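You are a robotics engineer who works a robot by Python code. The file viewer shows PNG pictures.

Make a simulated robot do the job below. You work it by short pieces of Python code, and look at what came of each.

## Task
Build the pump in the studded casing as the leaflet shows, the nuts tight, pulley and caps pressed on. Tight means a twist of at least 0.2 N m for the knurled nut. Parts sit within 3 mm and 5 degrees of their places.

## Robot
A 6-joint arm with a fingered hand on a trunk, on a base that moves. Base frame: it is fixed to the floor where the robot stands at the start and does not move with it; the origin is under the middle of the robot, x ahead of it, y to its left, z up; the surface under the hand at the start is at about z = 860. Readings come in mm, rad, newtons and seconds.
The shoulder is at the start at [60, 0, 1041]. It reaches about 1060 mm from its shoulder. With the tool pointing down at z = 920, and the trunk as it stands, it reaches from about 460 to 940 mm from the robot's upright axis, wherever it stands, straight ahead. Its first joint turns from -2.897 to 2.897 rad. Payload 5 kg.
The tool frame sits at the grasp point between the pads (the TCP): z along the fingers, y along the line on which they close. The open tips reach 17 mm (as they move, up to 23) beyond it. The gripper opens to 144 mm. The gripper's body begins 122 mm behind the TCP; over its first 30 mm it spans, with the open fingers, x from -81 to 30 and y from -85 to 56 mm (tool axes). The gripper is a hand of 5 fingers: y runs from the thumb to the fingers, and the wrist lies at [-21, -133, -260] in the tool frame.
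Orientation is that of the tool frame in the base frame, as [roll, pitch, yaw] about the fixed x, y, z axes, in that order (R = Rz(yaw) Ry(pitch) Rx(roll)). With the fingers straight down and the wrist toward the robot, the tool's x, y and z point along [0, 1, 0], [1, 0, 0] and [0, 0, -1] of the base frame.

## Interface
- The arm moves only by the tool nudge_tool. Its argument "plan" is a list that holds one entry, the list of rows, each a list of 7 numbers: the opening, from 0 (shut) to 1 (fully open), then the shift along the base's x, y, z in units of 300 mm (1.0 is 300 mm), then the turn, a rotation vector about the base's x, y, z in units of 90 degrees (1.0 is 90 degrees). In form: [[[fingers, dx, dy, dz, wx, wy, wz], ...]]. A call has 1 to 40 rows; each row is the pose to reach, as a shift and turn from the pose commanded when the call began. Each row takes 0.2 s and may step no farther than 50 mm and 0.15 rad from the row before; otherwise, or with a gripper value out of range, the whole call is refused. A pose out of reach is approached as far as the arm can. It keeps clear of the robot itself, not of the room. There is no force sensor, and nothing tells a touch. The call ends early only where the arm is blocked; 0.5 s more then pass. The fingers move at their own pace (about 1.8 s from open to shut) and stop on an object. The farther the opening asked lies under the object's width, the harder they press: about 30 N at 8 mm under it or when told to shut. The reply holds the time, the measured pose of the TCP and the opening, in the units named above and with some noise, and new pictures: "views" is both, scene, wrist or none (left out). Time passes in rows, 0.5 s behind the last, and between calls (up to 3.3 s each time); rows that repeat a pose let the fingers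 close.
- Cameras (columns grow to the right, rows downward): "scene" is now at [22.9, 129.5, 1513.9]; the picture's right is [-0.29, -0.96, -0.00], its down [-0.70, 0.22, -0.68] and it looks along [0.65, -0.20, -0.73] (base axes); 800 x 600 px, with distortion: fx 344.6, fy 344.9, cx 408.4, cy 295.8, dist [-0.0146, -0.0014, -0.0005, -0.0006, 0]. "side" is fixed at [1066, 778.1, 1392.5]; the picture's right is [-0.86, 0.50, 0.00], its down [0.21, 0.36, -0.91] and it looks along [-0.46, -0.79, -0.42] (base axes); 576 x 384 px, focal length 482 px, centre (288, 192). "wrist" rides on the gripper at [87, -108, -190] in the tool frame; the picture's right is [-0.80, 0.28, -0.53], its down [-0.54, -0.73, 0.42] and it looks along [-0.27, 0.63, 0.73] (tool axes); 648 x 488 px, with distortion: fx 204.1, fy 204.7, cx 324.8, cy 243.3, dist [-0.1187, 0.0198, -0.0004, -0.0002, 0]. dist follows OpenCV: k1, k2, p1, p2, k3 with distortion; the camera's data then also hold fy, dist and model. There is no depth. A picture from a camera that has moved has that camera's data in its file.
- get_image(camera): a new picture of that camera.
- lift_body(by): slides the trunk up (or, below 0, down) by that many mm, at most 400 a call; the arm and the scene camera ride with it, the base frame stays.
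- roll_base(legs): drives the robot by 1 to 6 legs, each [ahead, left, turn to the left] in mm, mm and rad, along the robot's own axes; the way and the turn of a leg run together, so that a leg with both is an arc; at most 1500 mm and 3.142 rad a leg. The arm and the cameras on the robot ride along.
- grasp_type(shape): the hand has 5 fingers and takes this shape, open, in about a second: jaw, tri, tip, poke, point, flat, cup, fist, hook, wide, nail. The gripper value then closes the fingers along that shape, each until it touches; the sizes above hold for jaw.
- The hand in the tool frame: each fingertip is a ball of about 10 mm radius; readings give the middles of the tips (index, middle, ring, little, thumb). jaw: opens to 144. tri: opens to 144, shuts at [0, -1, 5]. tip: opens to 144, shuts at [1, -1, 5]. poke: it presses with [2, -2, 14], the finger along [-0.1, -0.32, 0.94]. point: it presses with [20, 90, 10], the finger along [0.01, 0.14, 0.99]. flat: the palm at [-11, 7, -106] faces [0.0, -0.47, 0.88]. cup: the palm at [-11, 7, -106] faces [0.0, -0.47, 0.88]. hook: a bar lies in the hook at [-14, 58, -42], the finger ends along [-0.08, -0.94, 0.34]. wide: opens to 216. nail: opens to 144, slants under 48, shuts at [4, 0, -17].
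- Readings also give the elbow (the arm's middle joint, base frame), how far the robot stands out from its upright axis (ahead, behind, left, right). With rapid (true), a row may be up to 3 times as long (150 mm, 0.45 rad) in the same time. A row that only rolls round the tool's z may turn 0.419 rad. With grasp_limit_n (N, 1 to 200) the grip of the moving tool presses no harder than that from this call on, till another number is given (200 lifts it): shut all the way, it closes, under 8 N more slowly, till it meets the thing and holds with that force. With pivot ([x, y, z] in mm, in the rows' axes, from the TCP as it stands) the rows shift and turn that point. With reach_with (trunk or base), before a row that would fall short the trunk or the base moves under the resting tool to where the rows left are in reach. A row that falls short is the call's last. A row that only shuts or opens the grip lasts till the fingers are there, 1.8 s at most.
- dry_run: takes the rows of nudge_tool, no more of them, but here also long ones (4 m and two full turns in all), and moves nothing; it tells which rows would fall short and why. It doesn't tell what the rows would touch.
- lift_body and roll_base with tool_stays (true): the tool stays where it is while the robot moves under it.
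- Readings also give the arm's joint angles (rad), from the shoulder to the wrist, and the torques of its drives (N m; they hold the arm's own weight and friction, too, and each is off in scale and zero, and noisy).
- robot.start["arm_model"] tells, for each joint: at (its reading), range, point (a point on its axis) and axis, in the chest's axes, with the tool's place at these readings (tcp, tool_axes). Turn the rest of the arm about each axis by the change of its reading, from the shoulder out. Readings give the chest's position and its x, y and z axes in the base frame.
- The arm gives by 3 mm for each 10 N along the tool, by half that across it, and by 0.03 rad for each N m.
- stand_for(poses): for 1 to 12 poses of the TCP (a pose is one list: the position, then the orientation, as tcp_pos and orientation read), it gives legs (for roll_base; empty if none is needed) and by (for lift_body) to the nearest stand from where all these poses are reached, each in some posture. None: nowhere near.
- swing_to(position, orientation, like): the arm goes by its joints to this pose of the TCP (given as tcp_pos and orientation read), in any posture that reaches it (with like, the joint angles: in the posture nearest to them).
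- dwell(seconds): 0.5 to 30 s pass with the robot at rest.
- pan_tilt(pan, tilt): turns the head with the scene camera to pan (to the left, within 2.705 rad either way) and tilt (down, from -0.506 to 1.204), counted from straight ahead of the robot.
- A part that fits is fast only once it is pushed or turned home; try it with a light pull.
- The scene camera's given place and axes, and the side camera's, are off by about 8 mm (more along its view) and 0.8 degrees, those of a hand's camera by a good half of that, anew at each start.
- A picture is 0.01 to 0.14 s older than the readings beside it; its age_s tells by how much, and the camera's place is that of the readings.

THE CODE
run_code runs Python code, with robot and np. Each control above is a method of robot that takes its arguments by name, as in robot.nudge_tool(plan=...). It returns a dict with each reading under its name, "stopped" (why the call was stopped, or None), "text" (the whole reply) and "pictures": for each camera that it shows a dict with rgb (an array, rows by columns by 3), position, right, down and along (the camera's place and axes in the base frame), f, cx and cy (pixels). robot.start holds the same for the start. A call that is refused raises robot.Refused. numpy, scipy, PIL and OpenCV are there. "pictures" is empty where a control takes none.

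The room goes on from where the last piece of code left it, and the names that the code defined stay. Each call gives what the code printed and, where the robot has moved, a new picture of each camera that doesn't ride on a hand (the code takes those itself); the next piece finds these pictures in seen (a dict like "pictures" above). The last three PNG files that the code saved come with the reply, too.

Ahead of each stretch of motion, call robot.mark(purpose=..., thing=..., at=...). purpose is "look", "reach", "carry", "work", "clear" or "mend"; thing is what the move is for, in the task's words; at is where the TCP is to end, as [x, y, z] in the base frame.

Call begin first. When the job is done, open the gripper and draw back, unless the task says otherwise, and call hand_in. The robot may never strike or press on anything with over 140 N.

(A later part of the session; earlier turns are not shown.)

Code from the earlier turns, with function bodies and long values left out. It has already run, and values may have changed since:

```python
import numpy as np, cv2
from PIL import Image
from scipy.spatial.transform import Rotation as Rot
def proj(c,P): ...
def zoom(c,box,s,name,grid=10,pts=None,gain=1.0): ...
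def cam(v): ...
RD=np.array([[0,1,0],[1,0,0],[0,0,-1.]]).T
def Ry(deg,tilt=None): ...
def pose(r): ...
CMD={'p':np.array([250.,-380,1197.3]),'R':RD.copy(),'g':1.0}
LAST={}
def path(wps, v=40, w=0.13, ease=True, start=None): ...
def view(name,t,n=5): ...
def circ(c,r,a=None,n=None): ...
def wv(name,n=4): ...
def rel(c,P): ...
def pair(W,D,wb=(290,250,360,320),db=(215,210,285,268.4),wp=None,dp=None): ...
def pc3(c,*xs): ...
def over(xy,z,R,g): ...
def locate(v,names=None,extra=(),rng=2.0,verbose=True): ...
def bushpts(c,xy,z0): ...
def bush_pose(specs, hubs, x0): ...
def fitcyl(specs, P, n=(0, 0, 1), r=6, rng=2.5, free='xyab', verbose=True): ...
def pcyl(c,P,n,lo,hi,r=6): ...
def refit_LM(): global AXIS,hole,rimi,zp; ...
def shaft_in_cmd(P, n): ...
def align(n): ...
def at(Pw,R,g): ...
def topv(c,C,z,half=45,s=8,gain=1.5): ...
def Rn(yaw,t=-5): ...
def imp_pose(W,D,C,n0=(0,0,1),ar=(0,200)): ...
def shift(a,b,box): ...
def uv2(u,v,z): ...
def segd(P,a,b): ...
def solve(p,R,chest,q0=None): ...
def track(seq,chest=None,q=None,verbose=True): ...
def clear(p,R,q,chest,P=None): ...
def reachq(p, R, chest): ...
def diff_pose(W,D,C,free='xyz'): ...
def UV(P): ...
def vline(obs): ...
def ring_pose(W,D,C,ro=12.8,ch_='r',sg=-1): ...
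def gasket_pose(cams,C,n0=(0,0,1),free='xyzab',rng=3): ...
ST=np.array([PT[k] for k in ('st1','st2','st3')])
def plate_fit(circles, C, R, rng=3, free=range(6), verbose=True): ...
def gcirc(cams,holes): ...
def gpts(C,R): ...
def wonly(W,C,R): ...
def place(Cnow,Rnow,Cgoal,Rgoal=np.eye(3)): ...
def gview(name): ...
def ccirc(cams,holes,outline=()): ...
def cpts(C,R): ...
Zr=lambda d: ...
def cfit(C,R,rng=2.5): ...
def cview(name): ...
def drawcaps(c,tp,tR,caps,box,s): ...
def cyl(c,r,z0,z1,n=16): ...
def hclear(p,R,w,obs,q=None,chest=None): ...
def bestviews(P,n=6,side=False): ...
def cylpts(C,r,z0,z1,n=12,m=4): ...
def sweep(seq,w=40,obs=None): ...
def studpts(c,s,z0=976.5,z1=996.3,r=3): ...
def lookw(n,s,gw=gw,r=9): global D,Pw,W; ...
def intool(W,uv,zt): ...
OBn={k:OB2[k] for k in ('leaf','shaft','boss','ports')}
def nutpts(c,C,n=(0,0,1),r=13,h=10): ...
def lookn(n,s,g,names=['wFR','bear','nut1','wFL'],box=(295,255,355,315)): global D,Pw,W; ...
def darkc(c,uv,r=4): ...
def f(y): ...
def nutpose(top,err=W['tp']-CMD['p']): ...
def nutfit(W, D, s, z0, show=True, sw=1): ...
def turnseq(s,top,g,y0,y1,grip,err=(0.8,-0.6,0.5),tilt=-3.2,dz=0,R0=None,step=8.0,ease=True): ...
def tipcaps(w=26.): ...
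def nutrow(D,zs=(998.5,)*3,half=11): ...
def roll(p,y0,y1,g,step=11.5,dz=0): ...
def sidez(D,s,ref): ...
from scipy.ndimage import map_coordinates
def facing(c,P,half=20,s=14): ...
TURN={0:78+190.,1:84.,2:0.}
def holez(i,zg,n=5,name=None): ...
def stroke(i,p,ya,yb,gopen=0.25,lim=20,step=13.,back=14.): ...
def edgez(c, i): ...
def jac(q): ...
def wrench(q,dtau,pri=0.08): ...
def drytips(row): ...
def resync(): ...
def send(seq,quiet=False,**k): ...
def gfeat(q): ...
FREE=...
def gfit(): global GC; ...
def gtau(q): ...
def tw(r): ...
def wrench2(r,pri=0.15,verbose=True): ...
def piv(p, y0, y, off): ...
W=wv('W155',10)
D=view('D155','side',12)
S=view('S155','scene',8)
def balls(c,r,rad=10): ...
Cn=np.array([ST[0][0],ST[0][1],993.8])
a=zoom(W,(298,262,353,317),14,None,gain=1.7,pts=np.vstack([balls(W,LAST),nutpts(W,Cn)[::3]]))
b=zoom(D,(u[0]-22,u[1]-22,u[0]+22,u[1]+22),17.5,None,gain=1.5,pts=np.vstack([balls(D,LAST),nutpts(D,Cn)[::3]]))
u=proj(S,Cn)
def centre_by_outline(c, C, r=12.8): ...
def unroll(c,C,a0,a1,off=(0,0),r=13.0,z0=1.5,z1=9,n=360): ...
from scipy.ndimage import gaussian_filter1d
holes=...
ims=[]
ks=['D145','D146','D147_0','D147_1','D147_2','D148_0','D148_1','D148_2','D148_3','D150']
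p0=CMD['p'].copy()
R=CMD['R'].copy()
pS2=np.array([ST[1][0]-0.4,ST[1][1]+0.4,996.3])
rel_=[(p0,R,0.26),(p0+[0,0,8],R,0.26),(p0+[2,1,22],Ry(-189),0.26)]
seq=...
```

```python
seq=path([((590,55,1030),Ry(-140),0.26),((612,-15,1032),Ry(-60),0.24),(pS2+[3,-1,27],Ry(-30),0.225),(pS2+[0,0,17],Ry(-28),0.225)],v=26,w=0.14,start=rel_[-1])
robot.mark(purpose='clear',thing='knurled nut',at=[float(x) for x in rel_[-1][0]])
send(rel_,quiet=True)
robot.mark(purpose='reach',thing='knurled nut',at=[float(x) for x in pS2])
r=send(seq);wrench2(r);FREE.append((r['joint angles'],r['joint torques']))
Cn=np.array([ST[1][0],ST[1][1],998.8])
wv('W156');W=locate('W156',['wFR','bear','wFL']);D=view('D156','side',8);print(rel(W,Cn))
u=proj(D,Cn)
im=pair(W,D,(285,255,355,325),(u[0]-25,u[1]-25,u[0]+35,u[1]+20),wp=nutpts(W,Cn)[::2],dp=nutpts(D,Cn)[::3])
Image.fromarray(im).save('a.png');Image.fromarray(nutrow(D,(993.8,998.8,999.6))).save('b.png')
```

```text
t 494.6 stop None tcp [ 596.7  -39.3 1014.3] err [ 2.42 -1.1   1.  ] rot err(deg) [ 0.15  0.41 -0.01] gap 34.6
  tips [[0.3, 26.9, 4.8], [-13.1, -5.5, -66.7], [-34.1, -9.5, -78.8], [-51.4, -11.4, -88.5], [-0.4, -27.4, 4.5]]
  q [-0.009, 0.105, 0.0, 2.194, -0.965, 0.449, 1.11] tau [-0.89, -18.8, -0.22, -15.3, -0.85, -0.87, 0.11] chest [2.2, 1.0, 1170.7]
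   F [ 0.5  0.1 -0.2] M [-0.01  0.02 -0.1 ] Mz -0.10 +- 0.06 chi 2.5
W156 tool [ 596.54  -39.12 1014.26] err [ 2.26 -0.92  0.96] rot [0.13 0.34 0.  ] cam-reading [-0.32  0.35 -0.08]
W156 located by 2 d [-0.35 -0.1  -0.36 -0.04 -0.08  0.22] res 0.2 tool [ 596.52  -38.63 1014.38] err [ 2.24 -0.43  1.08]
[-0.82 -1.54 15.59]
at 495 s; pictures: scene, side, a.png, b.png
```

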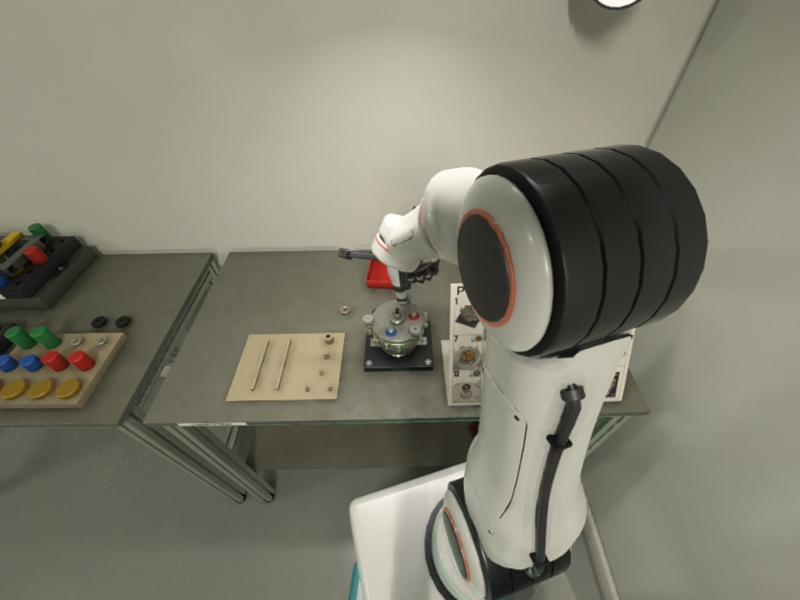

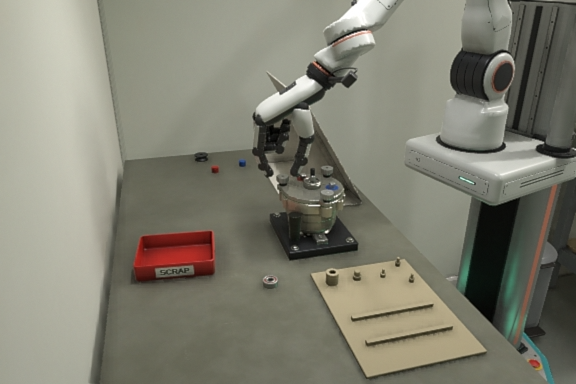

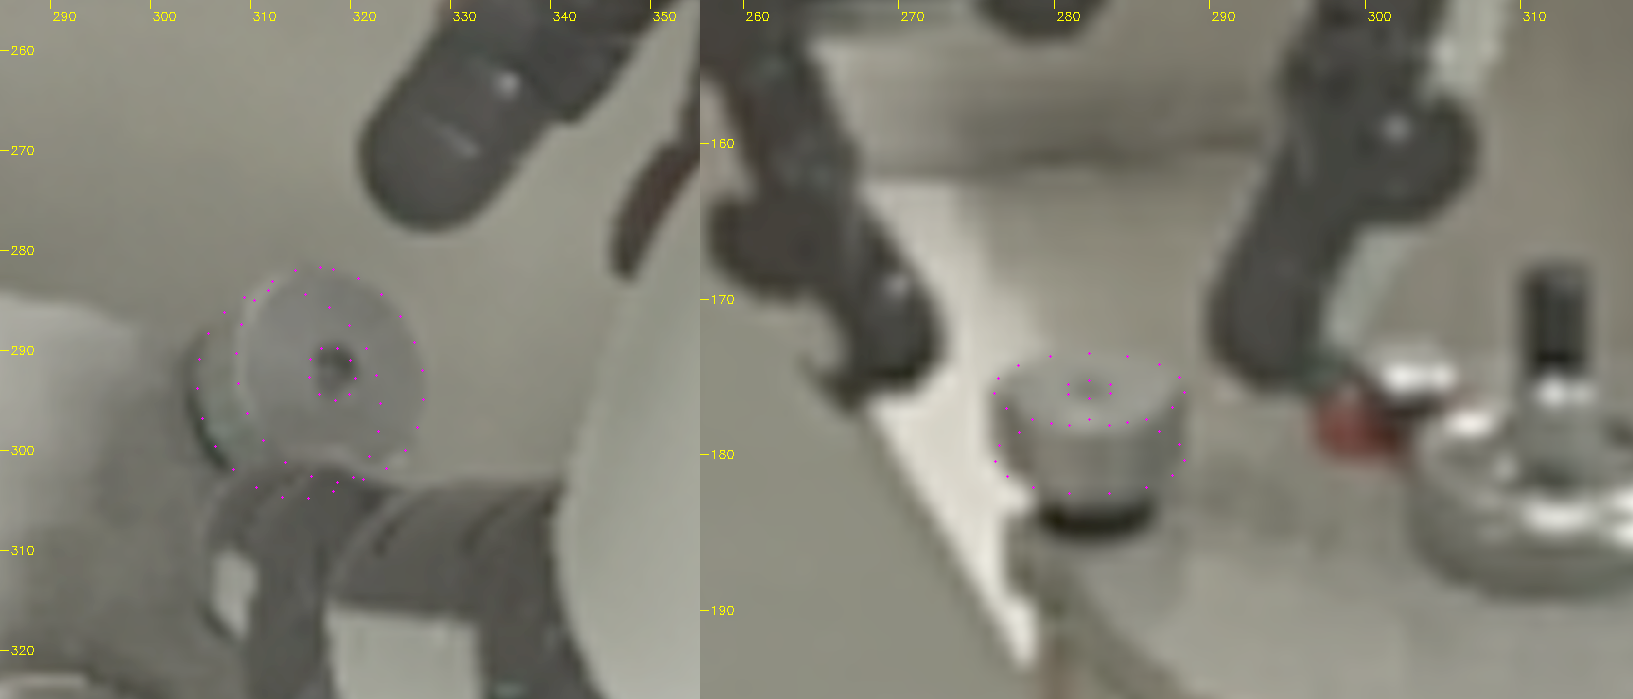

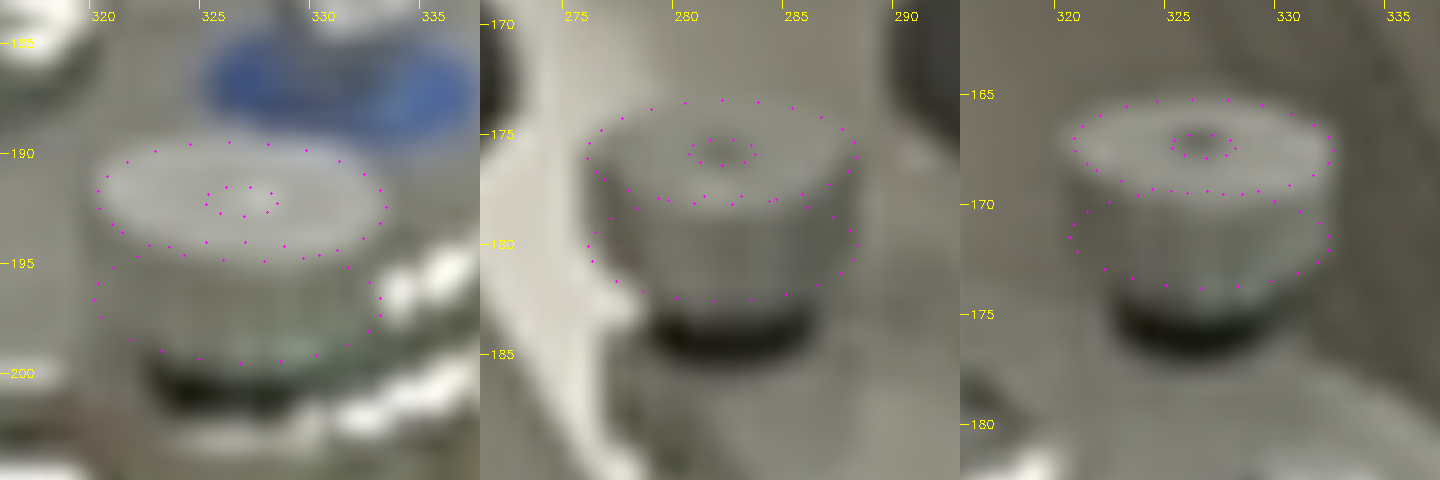

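```python
CMD['p']=CMD['p']+[1.9,-0.3,0]
def rep2(r,i):
    pr,Rr=pose(r);t=r['fingertips']
    print('t',r['time'],'turns %.2f'%(TURN[i]/360),'err',(pr-CMD['p']).round(1),'gap',r['finger_gap'],'index',t[0],'thumb',t[4],end='');return wrench2(r)
def curyaw():
    y=np.degrees(Rot.from_matrix(CMD['R']@RD.T).as_rotvec()[2]);return y-360 if y>30 else y
def stroke(i,p,ya,yb,gopen=0.225,lim=12,step=13.,back=14.,first=False):
    seq=[] if first else [(CMD['p'].copy(),CMD['R'].copy(),gopen)]+roll(p,curyaw(),ya,gopen,back)
    seq+=[(np.array(p,float),Ry(ya),0)]+roll(p,ya,yb,0,step)
    r=send(seq,quiet=True,grasp_limit_n=lim);TURN[i]+=ya-yb
    return r,rep2(r,i)
pS2=np.array([ST[1][0]-0.2,ST[1][1]+0.2,996.4])
send([(pS2+[0.8,-0.3,z],Ry(-28),0.225) for z in (13,7,2)]+[(pS2,Ry(-28),0.225)])
robot.mark(purpose='work',thing='knurled nut',at=[float(x) for x in pS2])
names=[]
for k in range(3):
    r,w=stroke(1,pS2,-28,-194,first=(k==0))
    c=view('D157_%d'%k,'side',8);names.append('D157_%d'%k);print('   edge',edgez(c,1))
    if abs(r['fingertips'][4][0])>4.5 or pose(r)[0][2]-CMD['p'][2]>3: break
W=wv('W157');print(rel(W,Cn))
u=proj(D,ST[1]);b=(u[0]-9,u[1]-7,u[0]+9,u[1]+13)
Image.fromarray(np.hstack([zoom(cam(k),b,21,None,gain=1.4,grid=5) for k in ['D156']+names])).save('c.png')
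Image.fromarray(zoom(W,(290,255,360,325),11,None,gain=1.6)).save('a.png')
```

```text
t 495.7 stop None tcp [594.7 -39.1 998.4] err [ 0.22 -0.7   2.  ] rot err(deg) [ 0.15  0.41 -0.01] gap 34.6
  tips [[0.3, 26.9, 4.8], [-13.1, -5.5, -66.7], [-34.1, -9.5, -78.8], [-51.4, -11.4, -88.5], [-0.4, -27.4, 4.5]]
  q [-0.009, 0.133, 0.0, 2.208, -1.042, 0.419, 1.21] tau [0.11, -18.53, -0.1, -14.42, -0.8, -0.73, 0.02] chest [2.2, 1.0, 1170.7]
t 500.0 turns 0.69 err [-0.1 -0.9  1.6] gap 18.5 index [1.1, 16.9, 5.4] thumb [-0.7, -18.0, 2.4]   F [ 1.2 -0.2 -0.2] M [-0.    0.01 -0.07] Mz -0.07 +- 0.07 chi 0.7
   edge (np.float64(986.7), 17, 70)
t 508.3 turns 1.16 err [ 1.1 -1.2  1.7] gap 16.7 index [1.1, 16.9, 5.4] thumb [-1.5, -17.4, 4.4]   F [ 0.4 -0.6 -0.2] M [ 0.02  0.03 -0.05] Mz -0.05 +- 0.07 chi 1.1
   edge (np.float64(986.1), 22, 67)
t 516.3 turns 1.62 err [ 0.2 -1.2  2.5] gap 18.2 index [1.9, 16.5, 6.1] thumb [-0.2, -18.1, 2.4]   F [ 4.4  0.9 -5.4] M [-0.03 -0.07  0.04] Mz 0.04 +- 0.07 chi 1.9
   edge (np.float64(985.9), 15, 70)
W157 tool [594.87 -40.19 999.39] err [ 0.39 -1.79  2.99] rot [-0.69  0.4   0.12] cam-reading [ 0.34 -1.17  0.99]
[-1.5   0.56  0.58]
at 516 s; pictures: scene, side, c.png, a.png
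```

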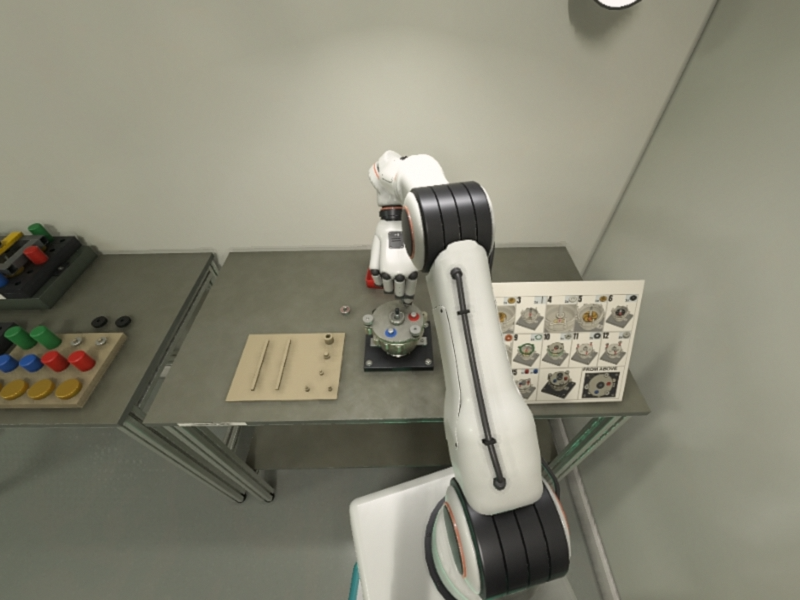

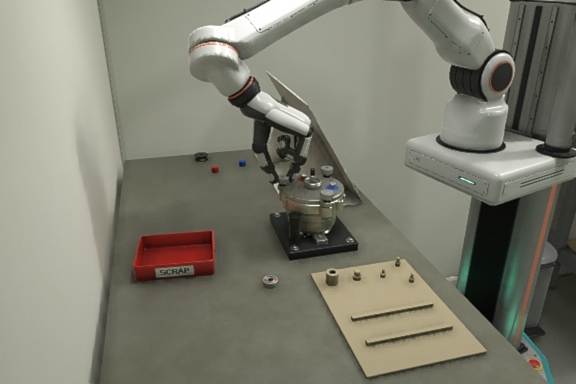

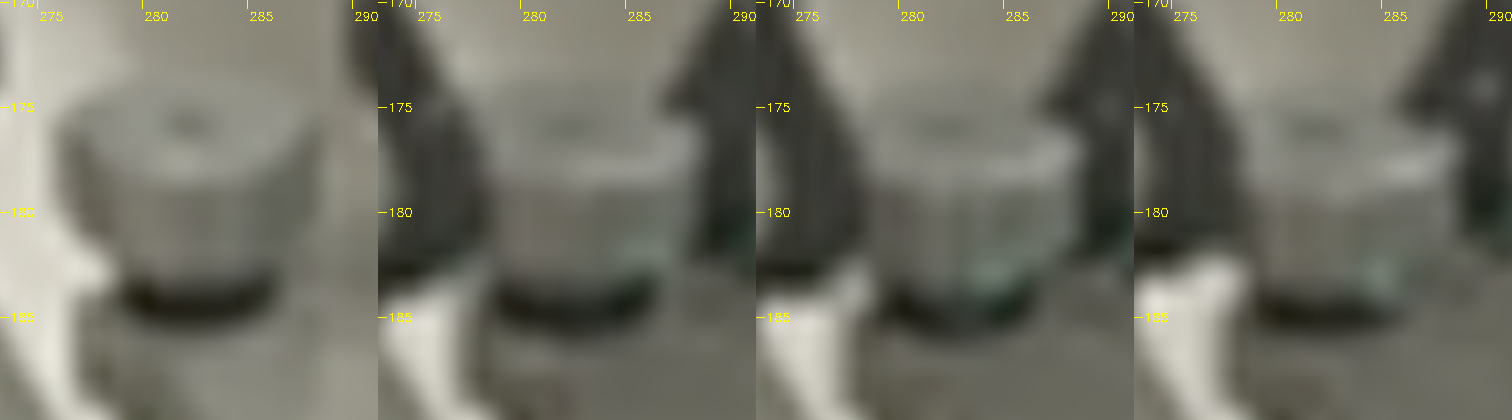

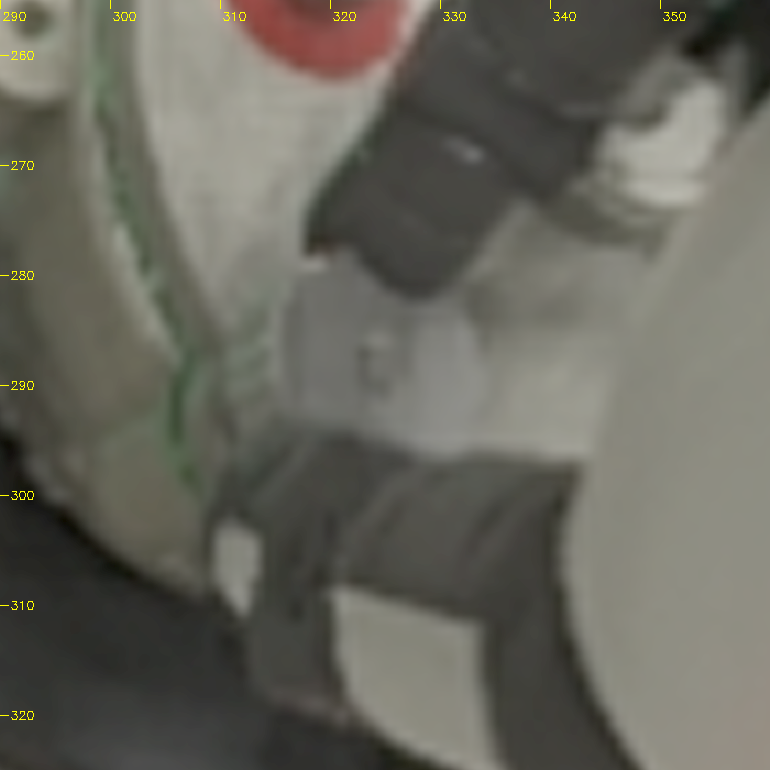

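```python
pS2=np.array([ST[1][0]-0.4,ST[1][1]+0.8,995.3])
names=['D157_2']
for k in range(5):
    r,w=stroke(1,pS2,-28,-194,lim=10)
    c=view('D158_%d'%k,'side',8);names.append('D158_%d'%k);print('   edge',edgez(c,1))
    if abs(r['fingertips'][4][0])>4.5 or pose(r)[0][2]-CMD['p'][2]>4: break
W=wv('W158');print(rel(W,Cn))
u=proj(D,ST[1]);b=(u[0]-7,u[1]-6,u[0]+7,u[1]+13)
Image.fromarray(np.hstack([zoom(cam(k),b,18,None,gain=1.4,grid=5) for k in names])).save('c.png')
Image.fromarray(zoom(W,(290,255,360,325),11,None,gain=1.6)).save('a.png')
```

```text
t 524.5 turns 2.08 err [-0.9  0.8  2.8] gap 13.1 index [1.3, 16.7, 5.6] thumb [-0.5, -19.0, 4.3]   F [ 0.2 -1.2 -2. ] M [-0.03 -0.06  0.12] Mz 0.12 +- 0.07 chi 1.5
   edge (np.float64(985.0), 6, 64)
t 532.5 turns 2.54 err [ 0.5 -1.2  3.7] gap 15.3 index [0.5, 16.1, 5.5] thumb [0.0, -19.0, 3.2]   F [ 5.3  1.1 -5.7] M [-0.02 -0.05 -0.06] Mz -0.06 +- 0.07 chi 1.4
   edge (np.float64(985.2), 13, 72)
t 540.3 turns 3.00 err [ 0.  -1.2  2.1] gap 14.5 index [0.4, 17.0, 5.7] thumb [-0.9, -18.3, 4.3]   F [ 2.8  1.3 -5.5] M [-0.03 -0.03  0.08] Mz 0.08 +- 0.07 chi 1.7
   edge (np.float64(985.0), 13, 76)
t 548.4 turns 3.46 err [0.4 0.2 2.3] gap 14.6 index [2.3, 17.7, 5.5] thumb [-1.2, -18.2, 3.3]   F [ 4.  -1.2 -5.6] M [-0.01 -0.04 -0.03] Mz -0.03 +- 0.07 chi 1.1
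   edge (np.float64(984.5), 14, 70)
t 556.9 turns 3.92 err [0.1 0.3 1.6] gap 21.6 index [0.7, 17.3, 4.6] thumb [0.7, -19.1, 2.3]   F [ 1.  -0.6 -2.8] M [ 0.01 -0.02 -0.03] Mz -0.03 +- 0.07 chi 1.1
   edge (np.float64(983.9), 17, 71)
W158 tool [595.16 -38.24 997.13] err [ 0.88 -0.44  1.83] rot [-0.01  0.13  0.1 ] cam-reading [ 1.52 -1.49  0.46]
[ 0.46  0.38 -1.67]
at 557 s; pictures: scene, side, c.png, a.png
```

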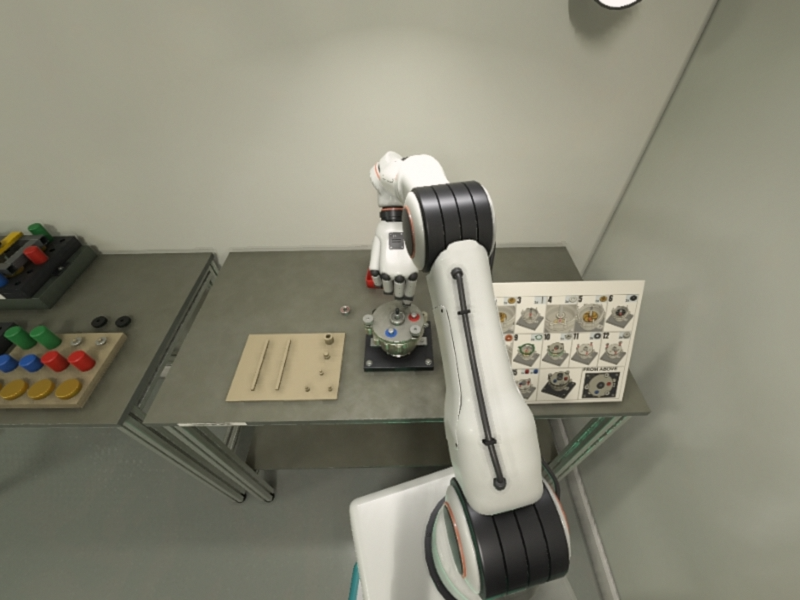

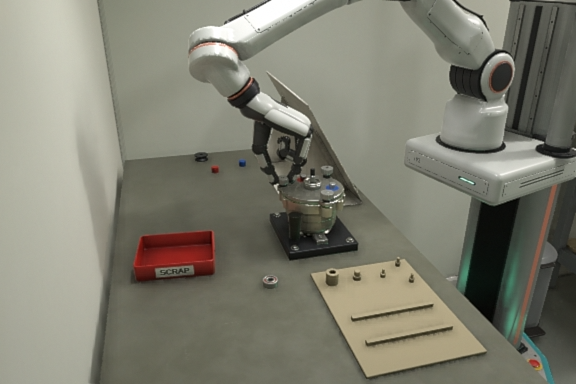

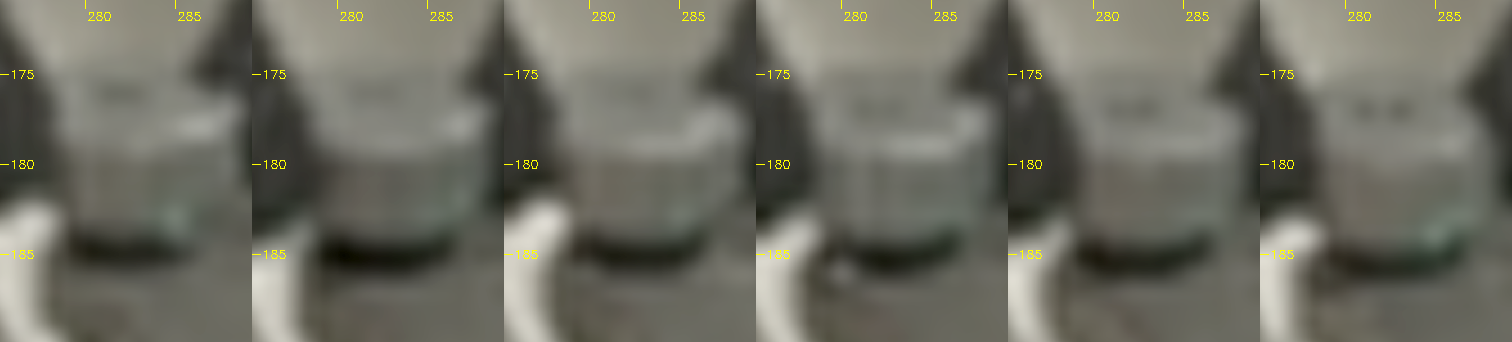

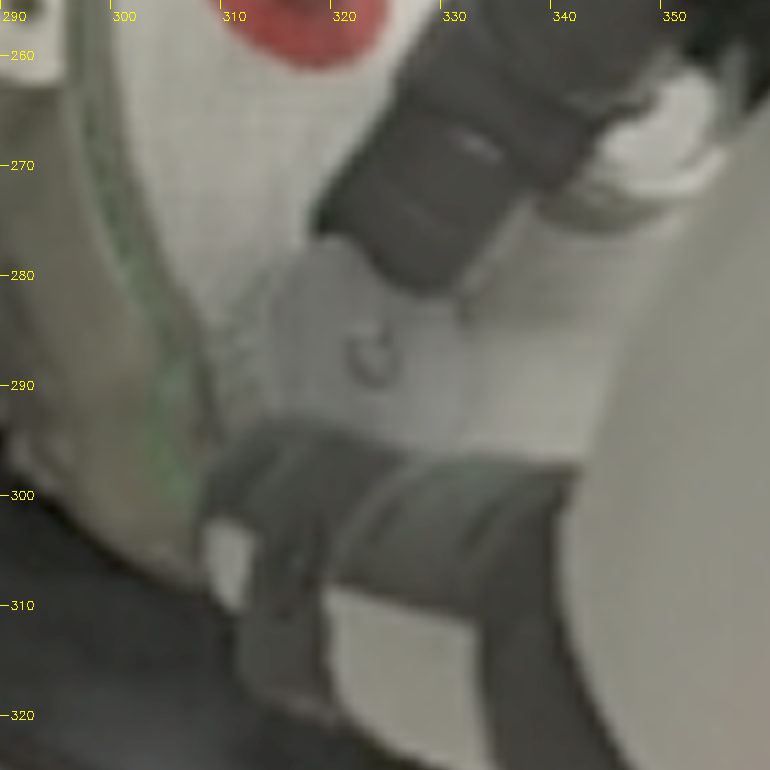

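```python
r,w=stroke(1,pS2,-28,-100,lim=10)
def seated(r): return r['fingertips'][4][0]<-3.5 or pose(r)[0][2]-CMD['p'][2]>4.5
for yb in (-140,-170,-194):
    if seated(r): break
    ya=curyaw();r=send(roll(pS2,ya,yb,0,13),quiet=True);TURN[1]+=ya-yb;rep2(r,1)
W=wv('W159');c=view('D159','side',8);print(edgez(c,1),curyaw())
u=proj(D,ST[1]);b=(u[0]-9,u[1]-6,u[0]+9,u[1]+13)
Image.fromarray(np.hstack([zoom(cam(k),b,22,None,gain=1.4,grid=5) for k in ('D158_3','D158_4','D159')])).save('c.png')
Image.fromarray(zoom(W,(290,255,360,325),11,None,gain=1.6)).save('a.png')
```

```text
t 563.8 turns 4.12 err [ 0.3 -1.2 -0.2] gap 20.0 index [1.0, 20.2, 5.0] thumb [-0.2, -19.2, 3.8]   F [0.5 0.2 1.2] M [0.01 0.01 0.  ] Mz 0.00 +- 0.06 chi 1.0
t 565.2 turns 4.23 err [ 0.6 -0.1  0.2] gap 19.9 index [0.7, 21.2, 6.2] thumb [0.2, -19.1, 4.0]   F [-0.7  0.7  0.6] M [ 0.05 -0.04 -0.01] Mz -0.01 +- 0.06 chi 0.9
t 567.0 turns 4.32 err [ 1.1 -0.2  0.3] gap 19.1 index [1.2, 18.2, 4.9] thumb [-0.4, -17.7, 3.7]   F [-0.9  3.3  0.4] M [ 0.   -0.05 -0.1 ] Mz -0.10 +- 0.06 chi 1.4
t 568.1 turns 4.38 err [0.9 0.2 0.2] gap 19.1 index [1.2, 18.2, 4.9] thumb [-0.4, -17.7, 3.7]   F [-1.5  2.7  0.1] M [ 0.02 -0.03 -0.08] Mz -0.08 +- 0.07 chi 2.2
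W159 tool [595.54 -38.22 995.63] err [ 1.26 -0.42  0.33] rot [-0.39 -0.17  0.03] cam-reading [ 0.69 -1.25  0.25]
(np.float64(983.7), 18, 67) -193.99999999999997
at 568 s; pictures: scene, side, c.png, a.png
```

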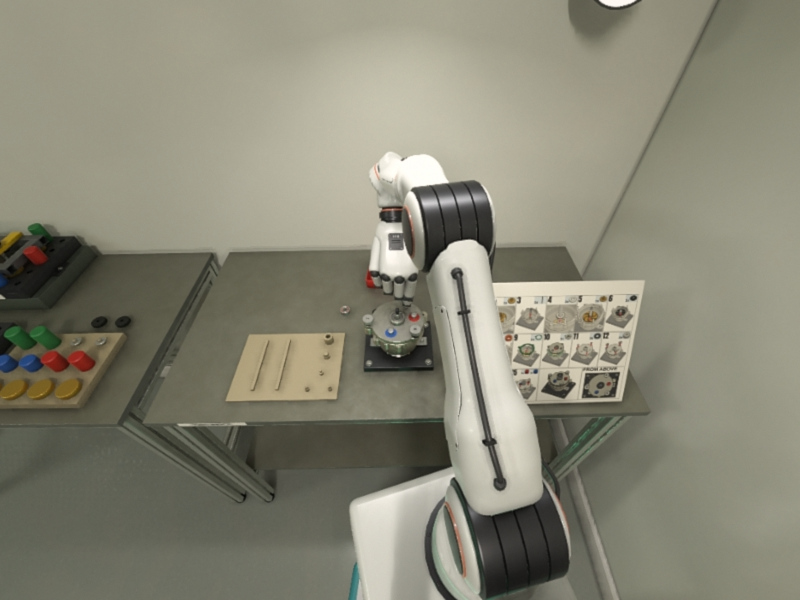

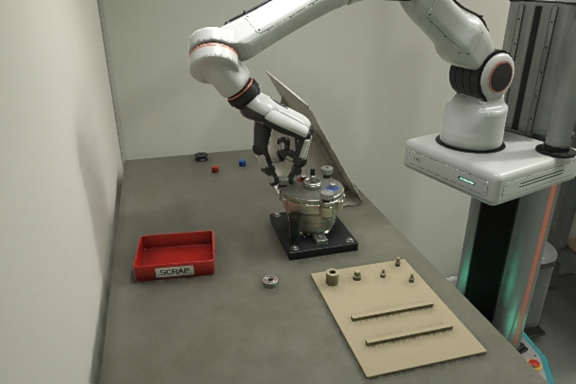

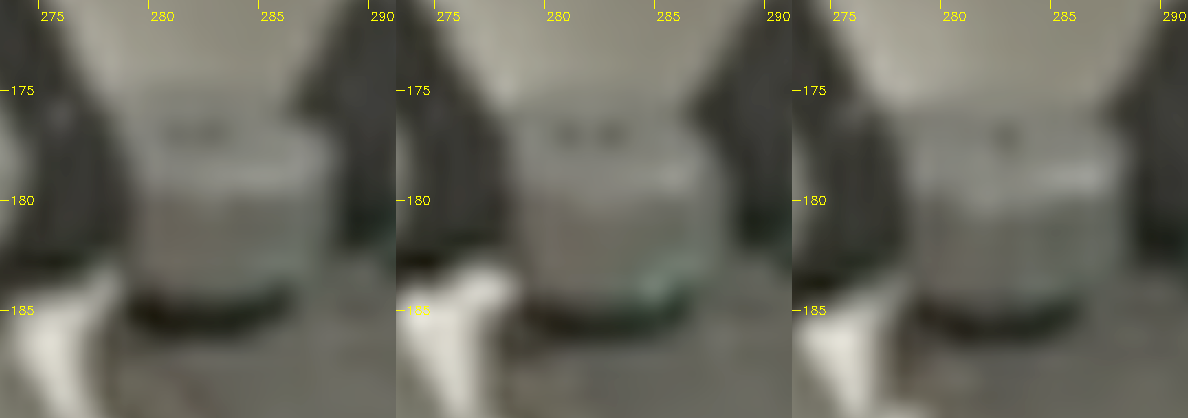

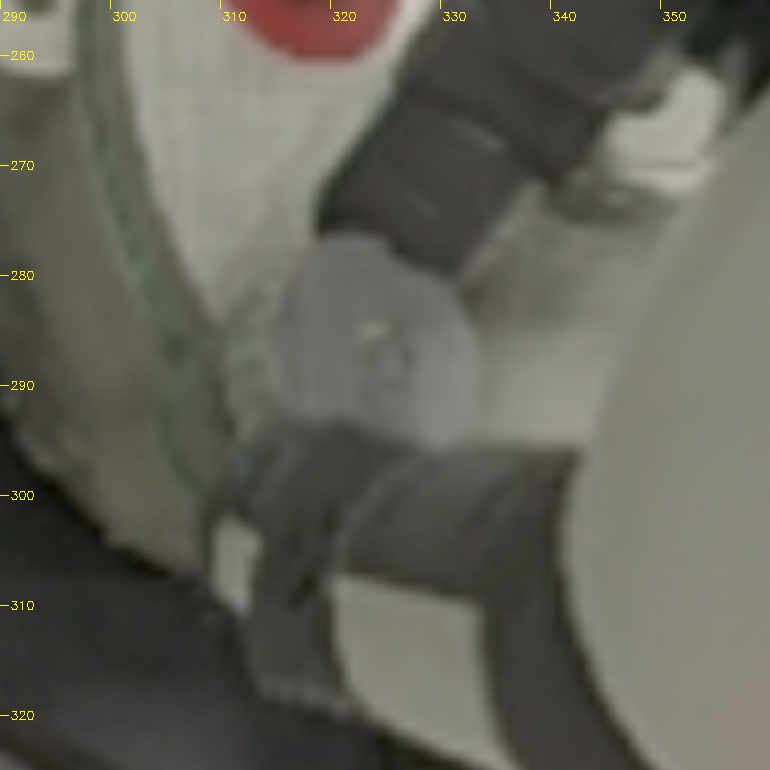

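```python
p0=CMD['p'].copy();R=CMD['R'].copy()
pS3=np.array([ST[2][0]-0.3,ST[2][1]+0.3,996.0])
rel_=[(p0,R,0.225),(p0+[0,0,8],R,0.225),(p0+[1,0,24],Ry(-190),0.225)]
seq=path([((575,-35,1042),Ry(-165),0.225),((505,-15,1040),Ry(-110),0.225),(pS3+[-1,2,28],Ry(-90),0.225),(pS3+[0,0,18],Ry(-88),0.225)],v=26,w=0.14,start=rel_[-1])
sweep(rel_+seq,33)
sweep([(pS3,Ry(y),0) for y in range(-88,-219,-10)],33,OBn)
```

```text
18 rows {'leaf': (17, 17), 'shaft': (8, 11), 'boss': (9, 0), 'ports': (9, 0), 'cover': (4, 0), 'st1': (55, 12), 'st2': (3, 0), 'st3': (6, 17), 'tray': (151, 0), 'plate': (103, 0), 'casing': (8, 0)} q [-0.25  0.12  0.    2.19 -1.08  1.32  1.83] step 0.11
14 rows {'leaf': (9, 4), 'shaft': (6, 6), 'boss': (5, 6), 'ports': (11, 10)} q [ 0.17  0.48  0.    1.73 -0.3   1.84  2.95] step 0.99
at 568 s; pictures: none, as the robot has not moved
```

```python
seq=path([((575,-37,1046),Ry(-165),0.225),((505,-17,1044),Ry(-110),0.225),(pS3+[-1,2,28],Ry(-90),0.225),(pS3+[0,0,18],Ry(-88),0.225)],v=26,w=0.14,start=rel_[-1])
sweep(rel_+seq,33,OBn)
robot.mark(purpose='clear',thing='knurled nut',at=[float(x) for x in rel_[-1][0]])
send(rel_,quiet=True)
robot.mark(purpose='reach',thing='knurled nut',at=[float(x) for x in pS3])
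r=send(seq);wrench2(r);FREE.append((r['joint angles'],r['joint torques']))
Cn=np.array([ST[2][0],ST[2][1],999.6])
wv('W160');W=locate('W160',['wFR','bear','wFL']);D=view('D160','side',10);print(rel(W,Cn),[edgez(D,i) for i in range(3)])
u=proj(D,Cn)
im=pair(W,D,(285,255,355,325),(u[0]-25,u[1]-25,u[0]+25,u[1]+20),wp=nutpts(W,Cn)[::2],dp=nutpts(D,Cn)[::3])
Image.fromarray(im).save('a.png');Image.fromarray(nutrow(D,(994.3,994.3,999.6))).save('b.png');Image.fromarray(W['rgb']).resize((1296,976)).save('c.png')
```

```text
18 rows {'leaf': (17, 17), 'shaft': (12, 11), 'boss': (9, 0), 'ports': (9, 0)} q [-0.25  0.12  0.    2.19 -1.08  1.32  1.83] step 0.12
t 574.3 stop None tcp [ 487.6  -29.7 1014.5] err [ 1.05 -1.3   0.5 ] rot err(deg) [ 0.04 -0.29 -0.05] gap 32.3
  tips [[0.0, 25.7, 6.2], [-12.5, -4.8, -67.9], [-35.1, -9.7, -78.6], [-51.5, -11.0, -88.6], [-0.2, -26.9, 3.8]]
  q [-0.251, 0.119, 0.0, 2.178, -1.084, 1.321, 1.831] tau [-0.34, -16.37, 0.16, -12.12, -1.81, 0.46, 0.02] chest [1.1, 0.3, 1171.0]
   F [ 0.3 -0.3 -1.8] M [-0.01 -0.    0.01] Mz 0.01 +- 0.06 chi 0.6
W160 tool [ 488.24  -29.41 1014.31] err [ 1.69 -1.01  0.31] rot [-0.01 -0.25 -0.08] cam-reading [ 1.28  0.58 -0.37]
W160 located by 2 d [ 0.17  0.07 -0.05 -0.24  0.16  0.37] res 0.1 tool [ 488.08  -29.39 1014.41] err [ 1.53 -0.99  0.41]
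[-1.27 -0.73 14.8 ] [(np.float64(982.8), 21, 92), (np.float64(984.0), 29, 81), (np.float64(986.7), 19, 71)]
at 574 s; pictures: scene, side, a.png, b.png, c.png
```

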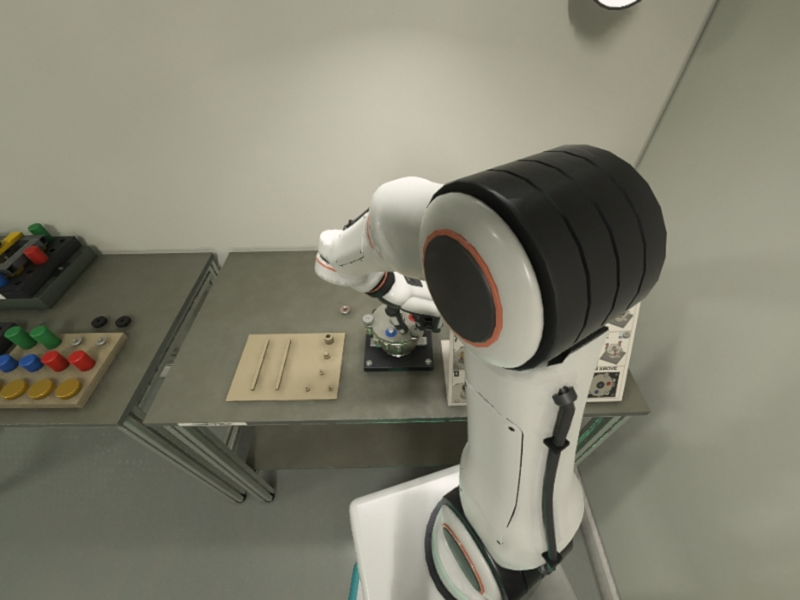

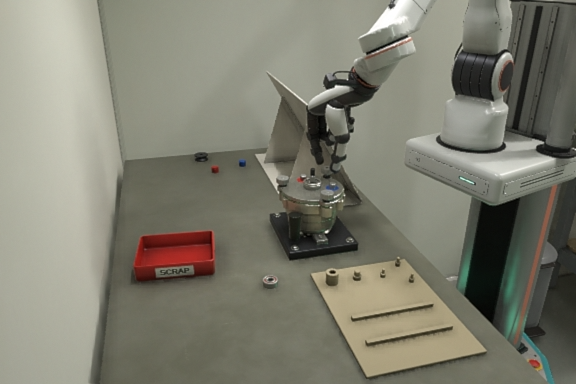

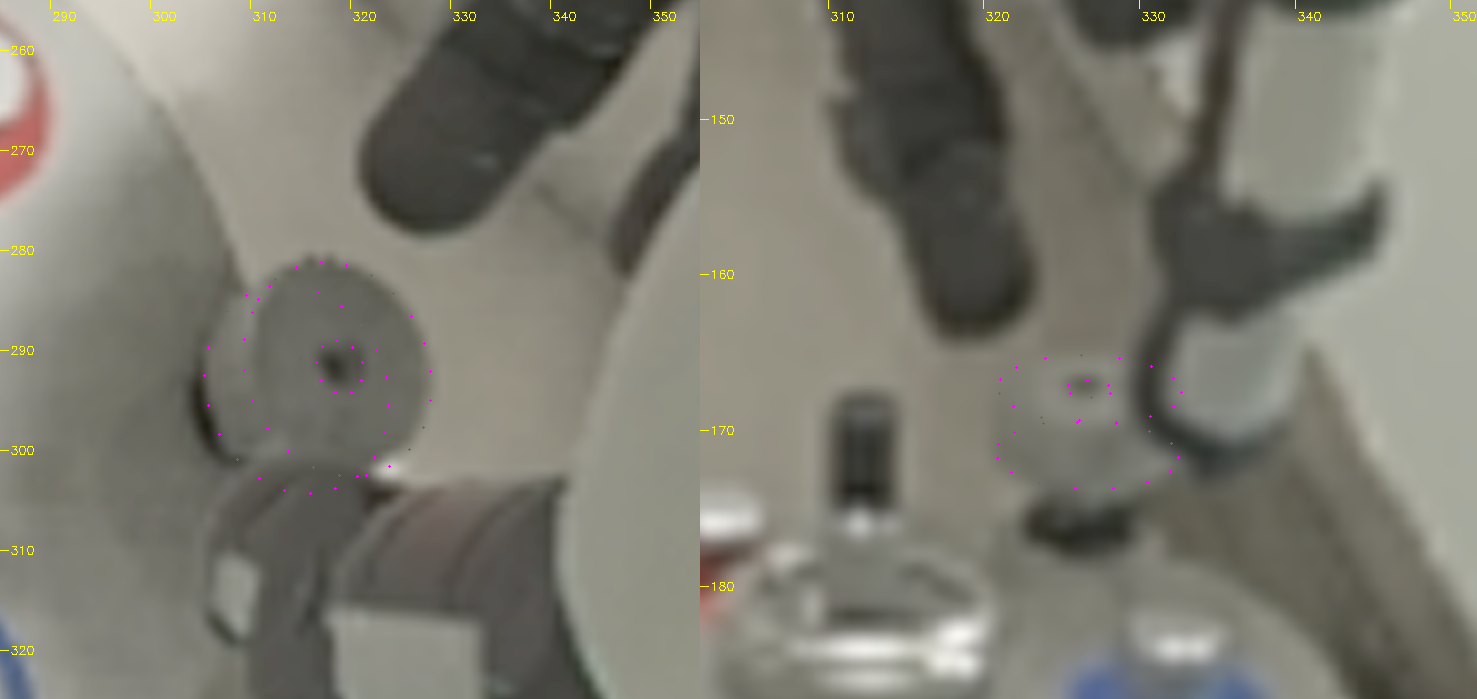

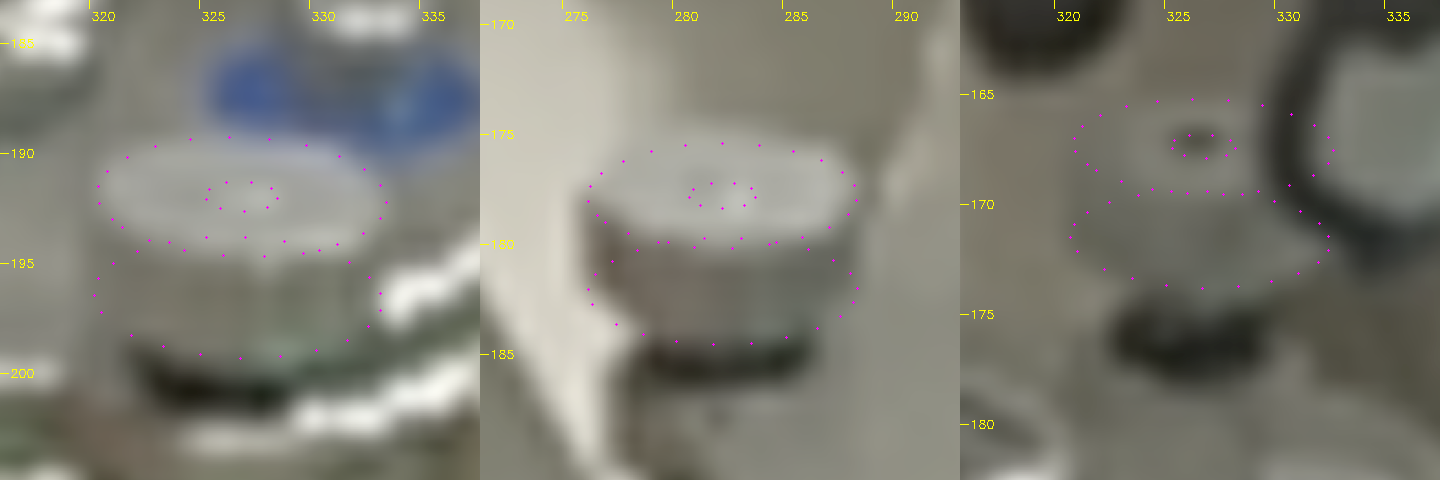

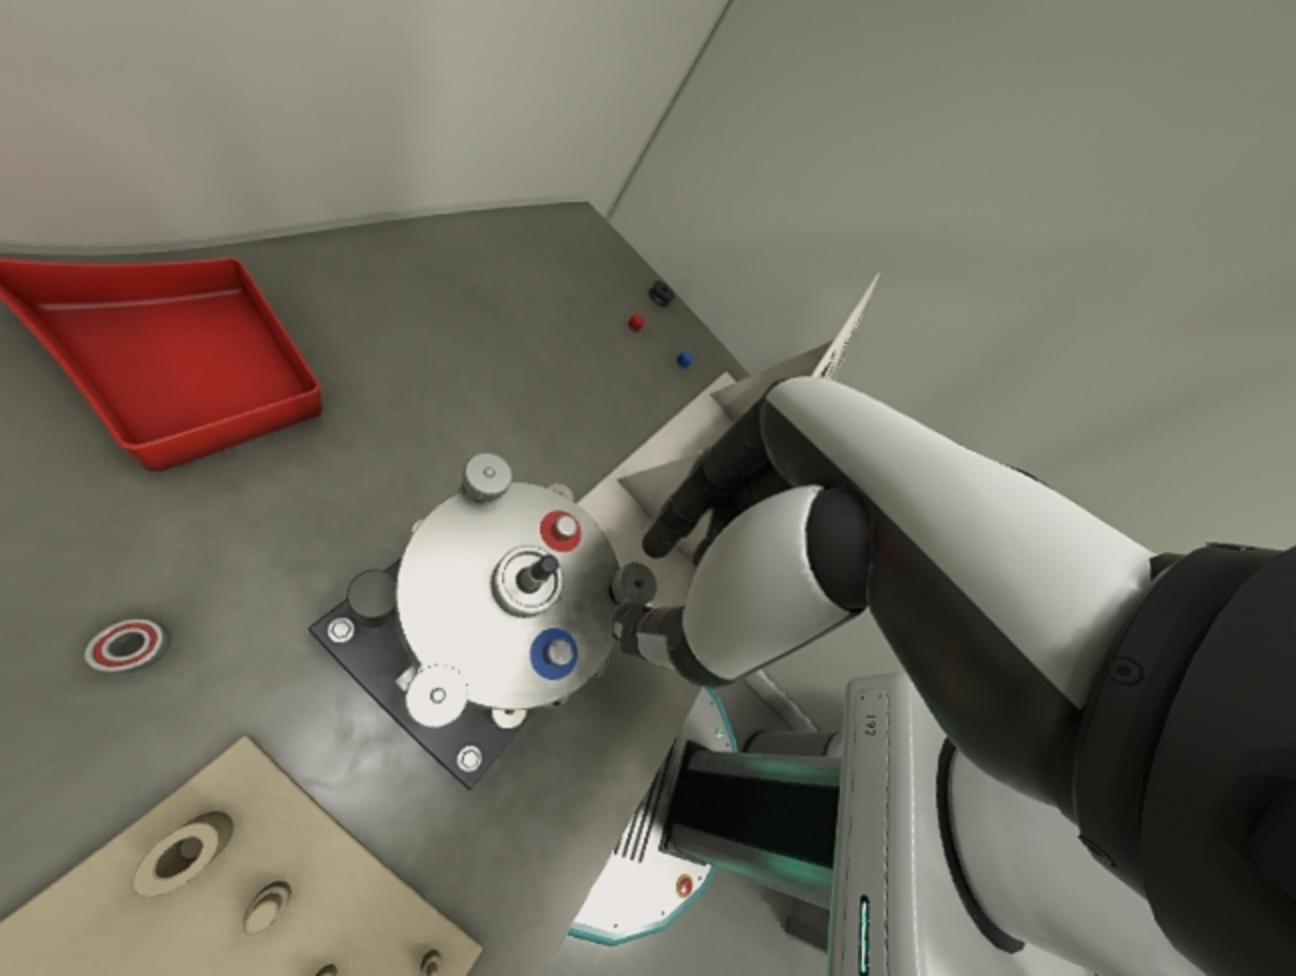

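```python
pS3=np.array([ST[2][0]-1.0,ST[2][1]+0.9,996.0])
r=send([(pS3+[0,0,z],Ry(-88),0.225) for z in (12,6,2.5,2)],quiet=True)
robot.mark(purpose='work',thing='knurled nut',at=[float(x) for x in pS3])
r=send([(pS3+[0,0,2],Ry(-88),0)]+[(pS3,Ry(-90),0)]+roll(pS3,-90,-218,0,12),quiet=True,grasp_limit_n=10);TURN[2]+=130;rep2(r,2)
names=['D160']
c=view('D161_0','side',8);names.append('D161_0');print('   edge',edgez(c,2))
for k in range(1,4):
    r,w=stroke(2,pS3,-88,-218,lim=10)
    c=view('D161_%d'%k,'side',8);names.append('D161_%d'%k);print('   edge',edgez(c,2))
    if seated(r): break
W=wv('W161');print(rel(W,Cn))
u=proj(D,ST[2]);b=(u[0]-8,u[1]-6,u[0]+8,u[1]+13)
Image.fromarray(np.hstack([zoom(cam(k),b,18,None,gain=1.4,grid=5) for k in names])).save('c.png')
Image.fromarray(W['rgb']).resize((1296,976)).save('a.png')
```

```text
t 579.0 turns 0.36 err [ 2.  -2.1  0.8] gap 21.7 index [0.8, 19.8, 4.4] thumb [-0.6, -22.8, 4.0]   F [ 0.4  2.7 -2.4] M [ 0.01  0.   -0.03] Mz -0.03 +- 0.07 chi 0.5
   edge (np.float64(985.8), 20, 64)
t 586.1 turns 0.72 err [ 2.2 -1.2  1.3] gap 20.6 index [-0.2, 19.9, 5.7] thumb [-0.3, -20.0, 4.4]   F [-2.3  0.4  1.7] M [0.06 0.06 0.06] Mz 0.06 +- 0.07 chi 1.3
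   edge (np.float64(987.2), 22, 65)
t 594.0 turns 1.08 err [ 1.  -1.3  0.8] gap 21.0 index [0.0, 19.9, 5.4] thumb [-0.1, -22.5, 4.1]   F [-2.   1.2  0.7] M [-0.06 -0.06  0.  ] Mz 0.00 +- 0.07 chi 1.4
   edge (np.float64(985.3), 20, 67)
t 601.2 turns 1.44 err [ 1.2 -1.2  0.8] gap 20.0 index [1.2, 19.9, 5.8] thumb [-0.2, -21.7, 3.8]   F [-1.1  0.7  0.8] M [0.03 0.03 0.03] Mz 0.03 +- 0.07 chi 0.8
   edge (np.float64(985.3), 20, 66)
W161 tool [487.34 -29.9  996.71] err [ 1.49 -2.1   0.71] rot [-0.26  0.2  -0.22] cam-reading [ 0.47 -1.8  -0.17]
[-0.63  1.13 -2.89]
at 601 s; pictures: scene, side, c.png, a.png
```

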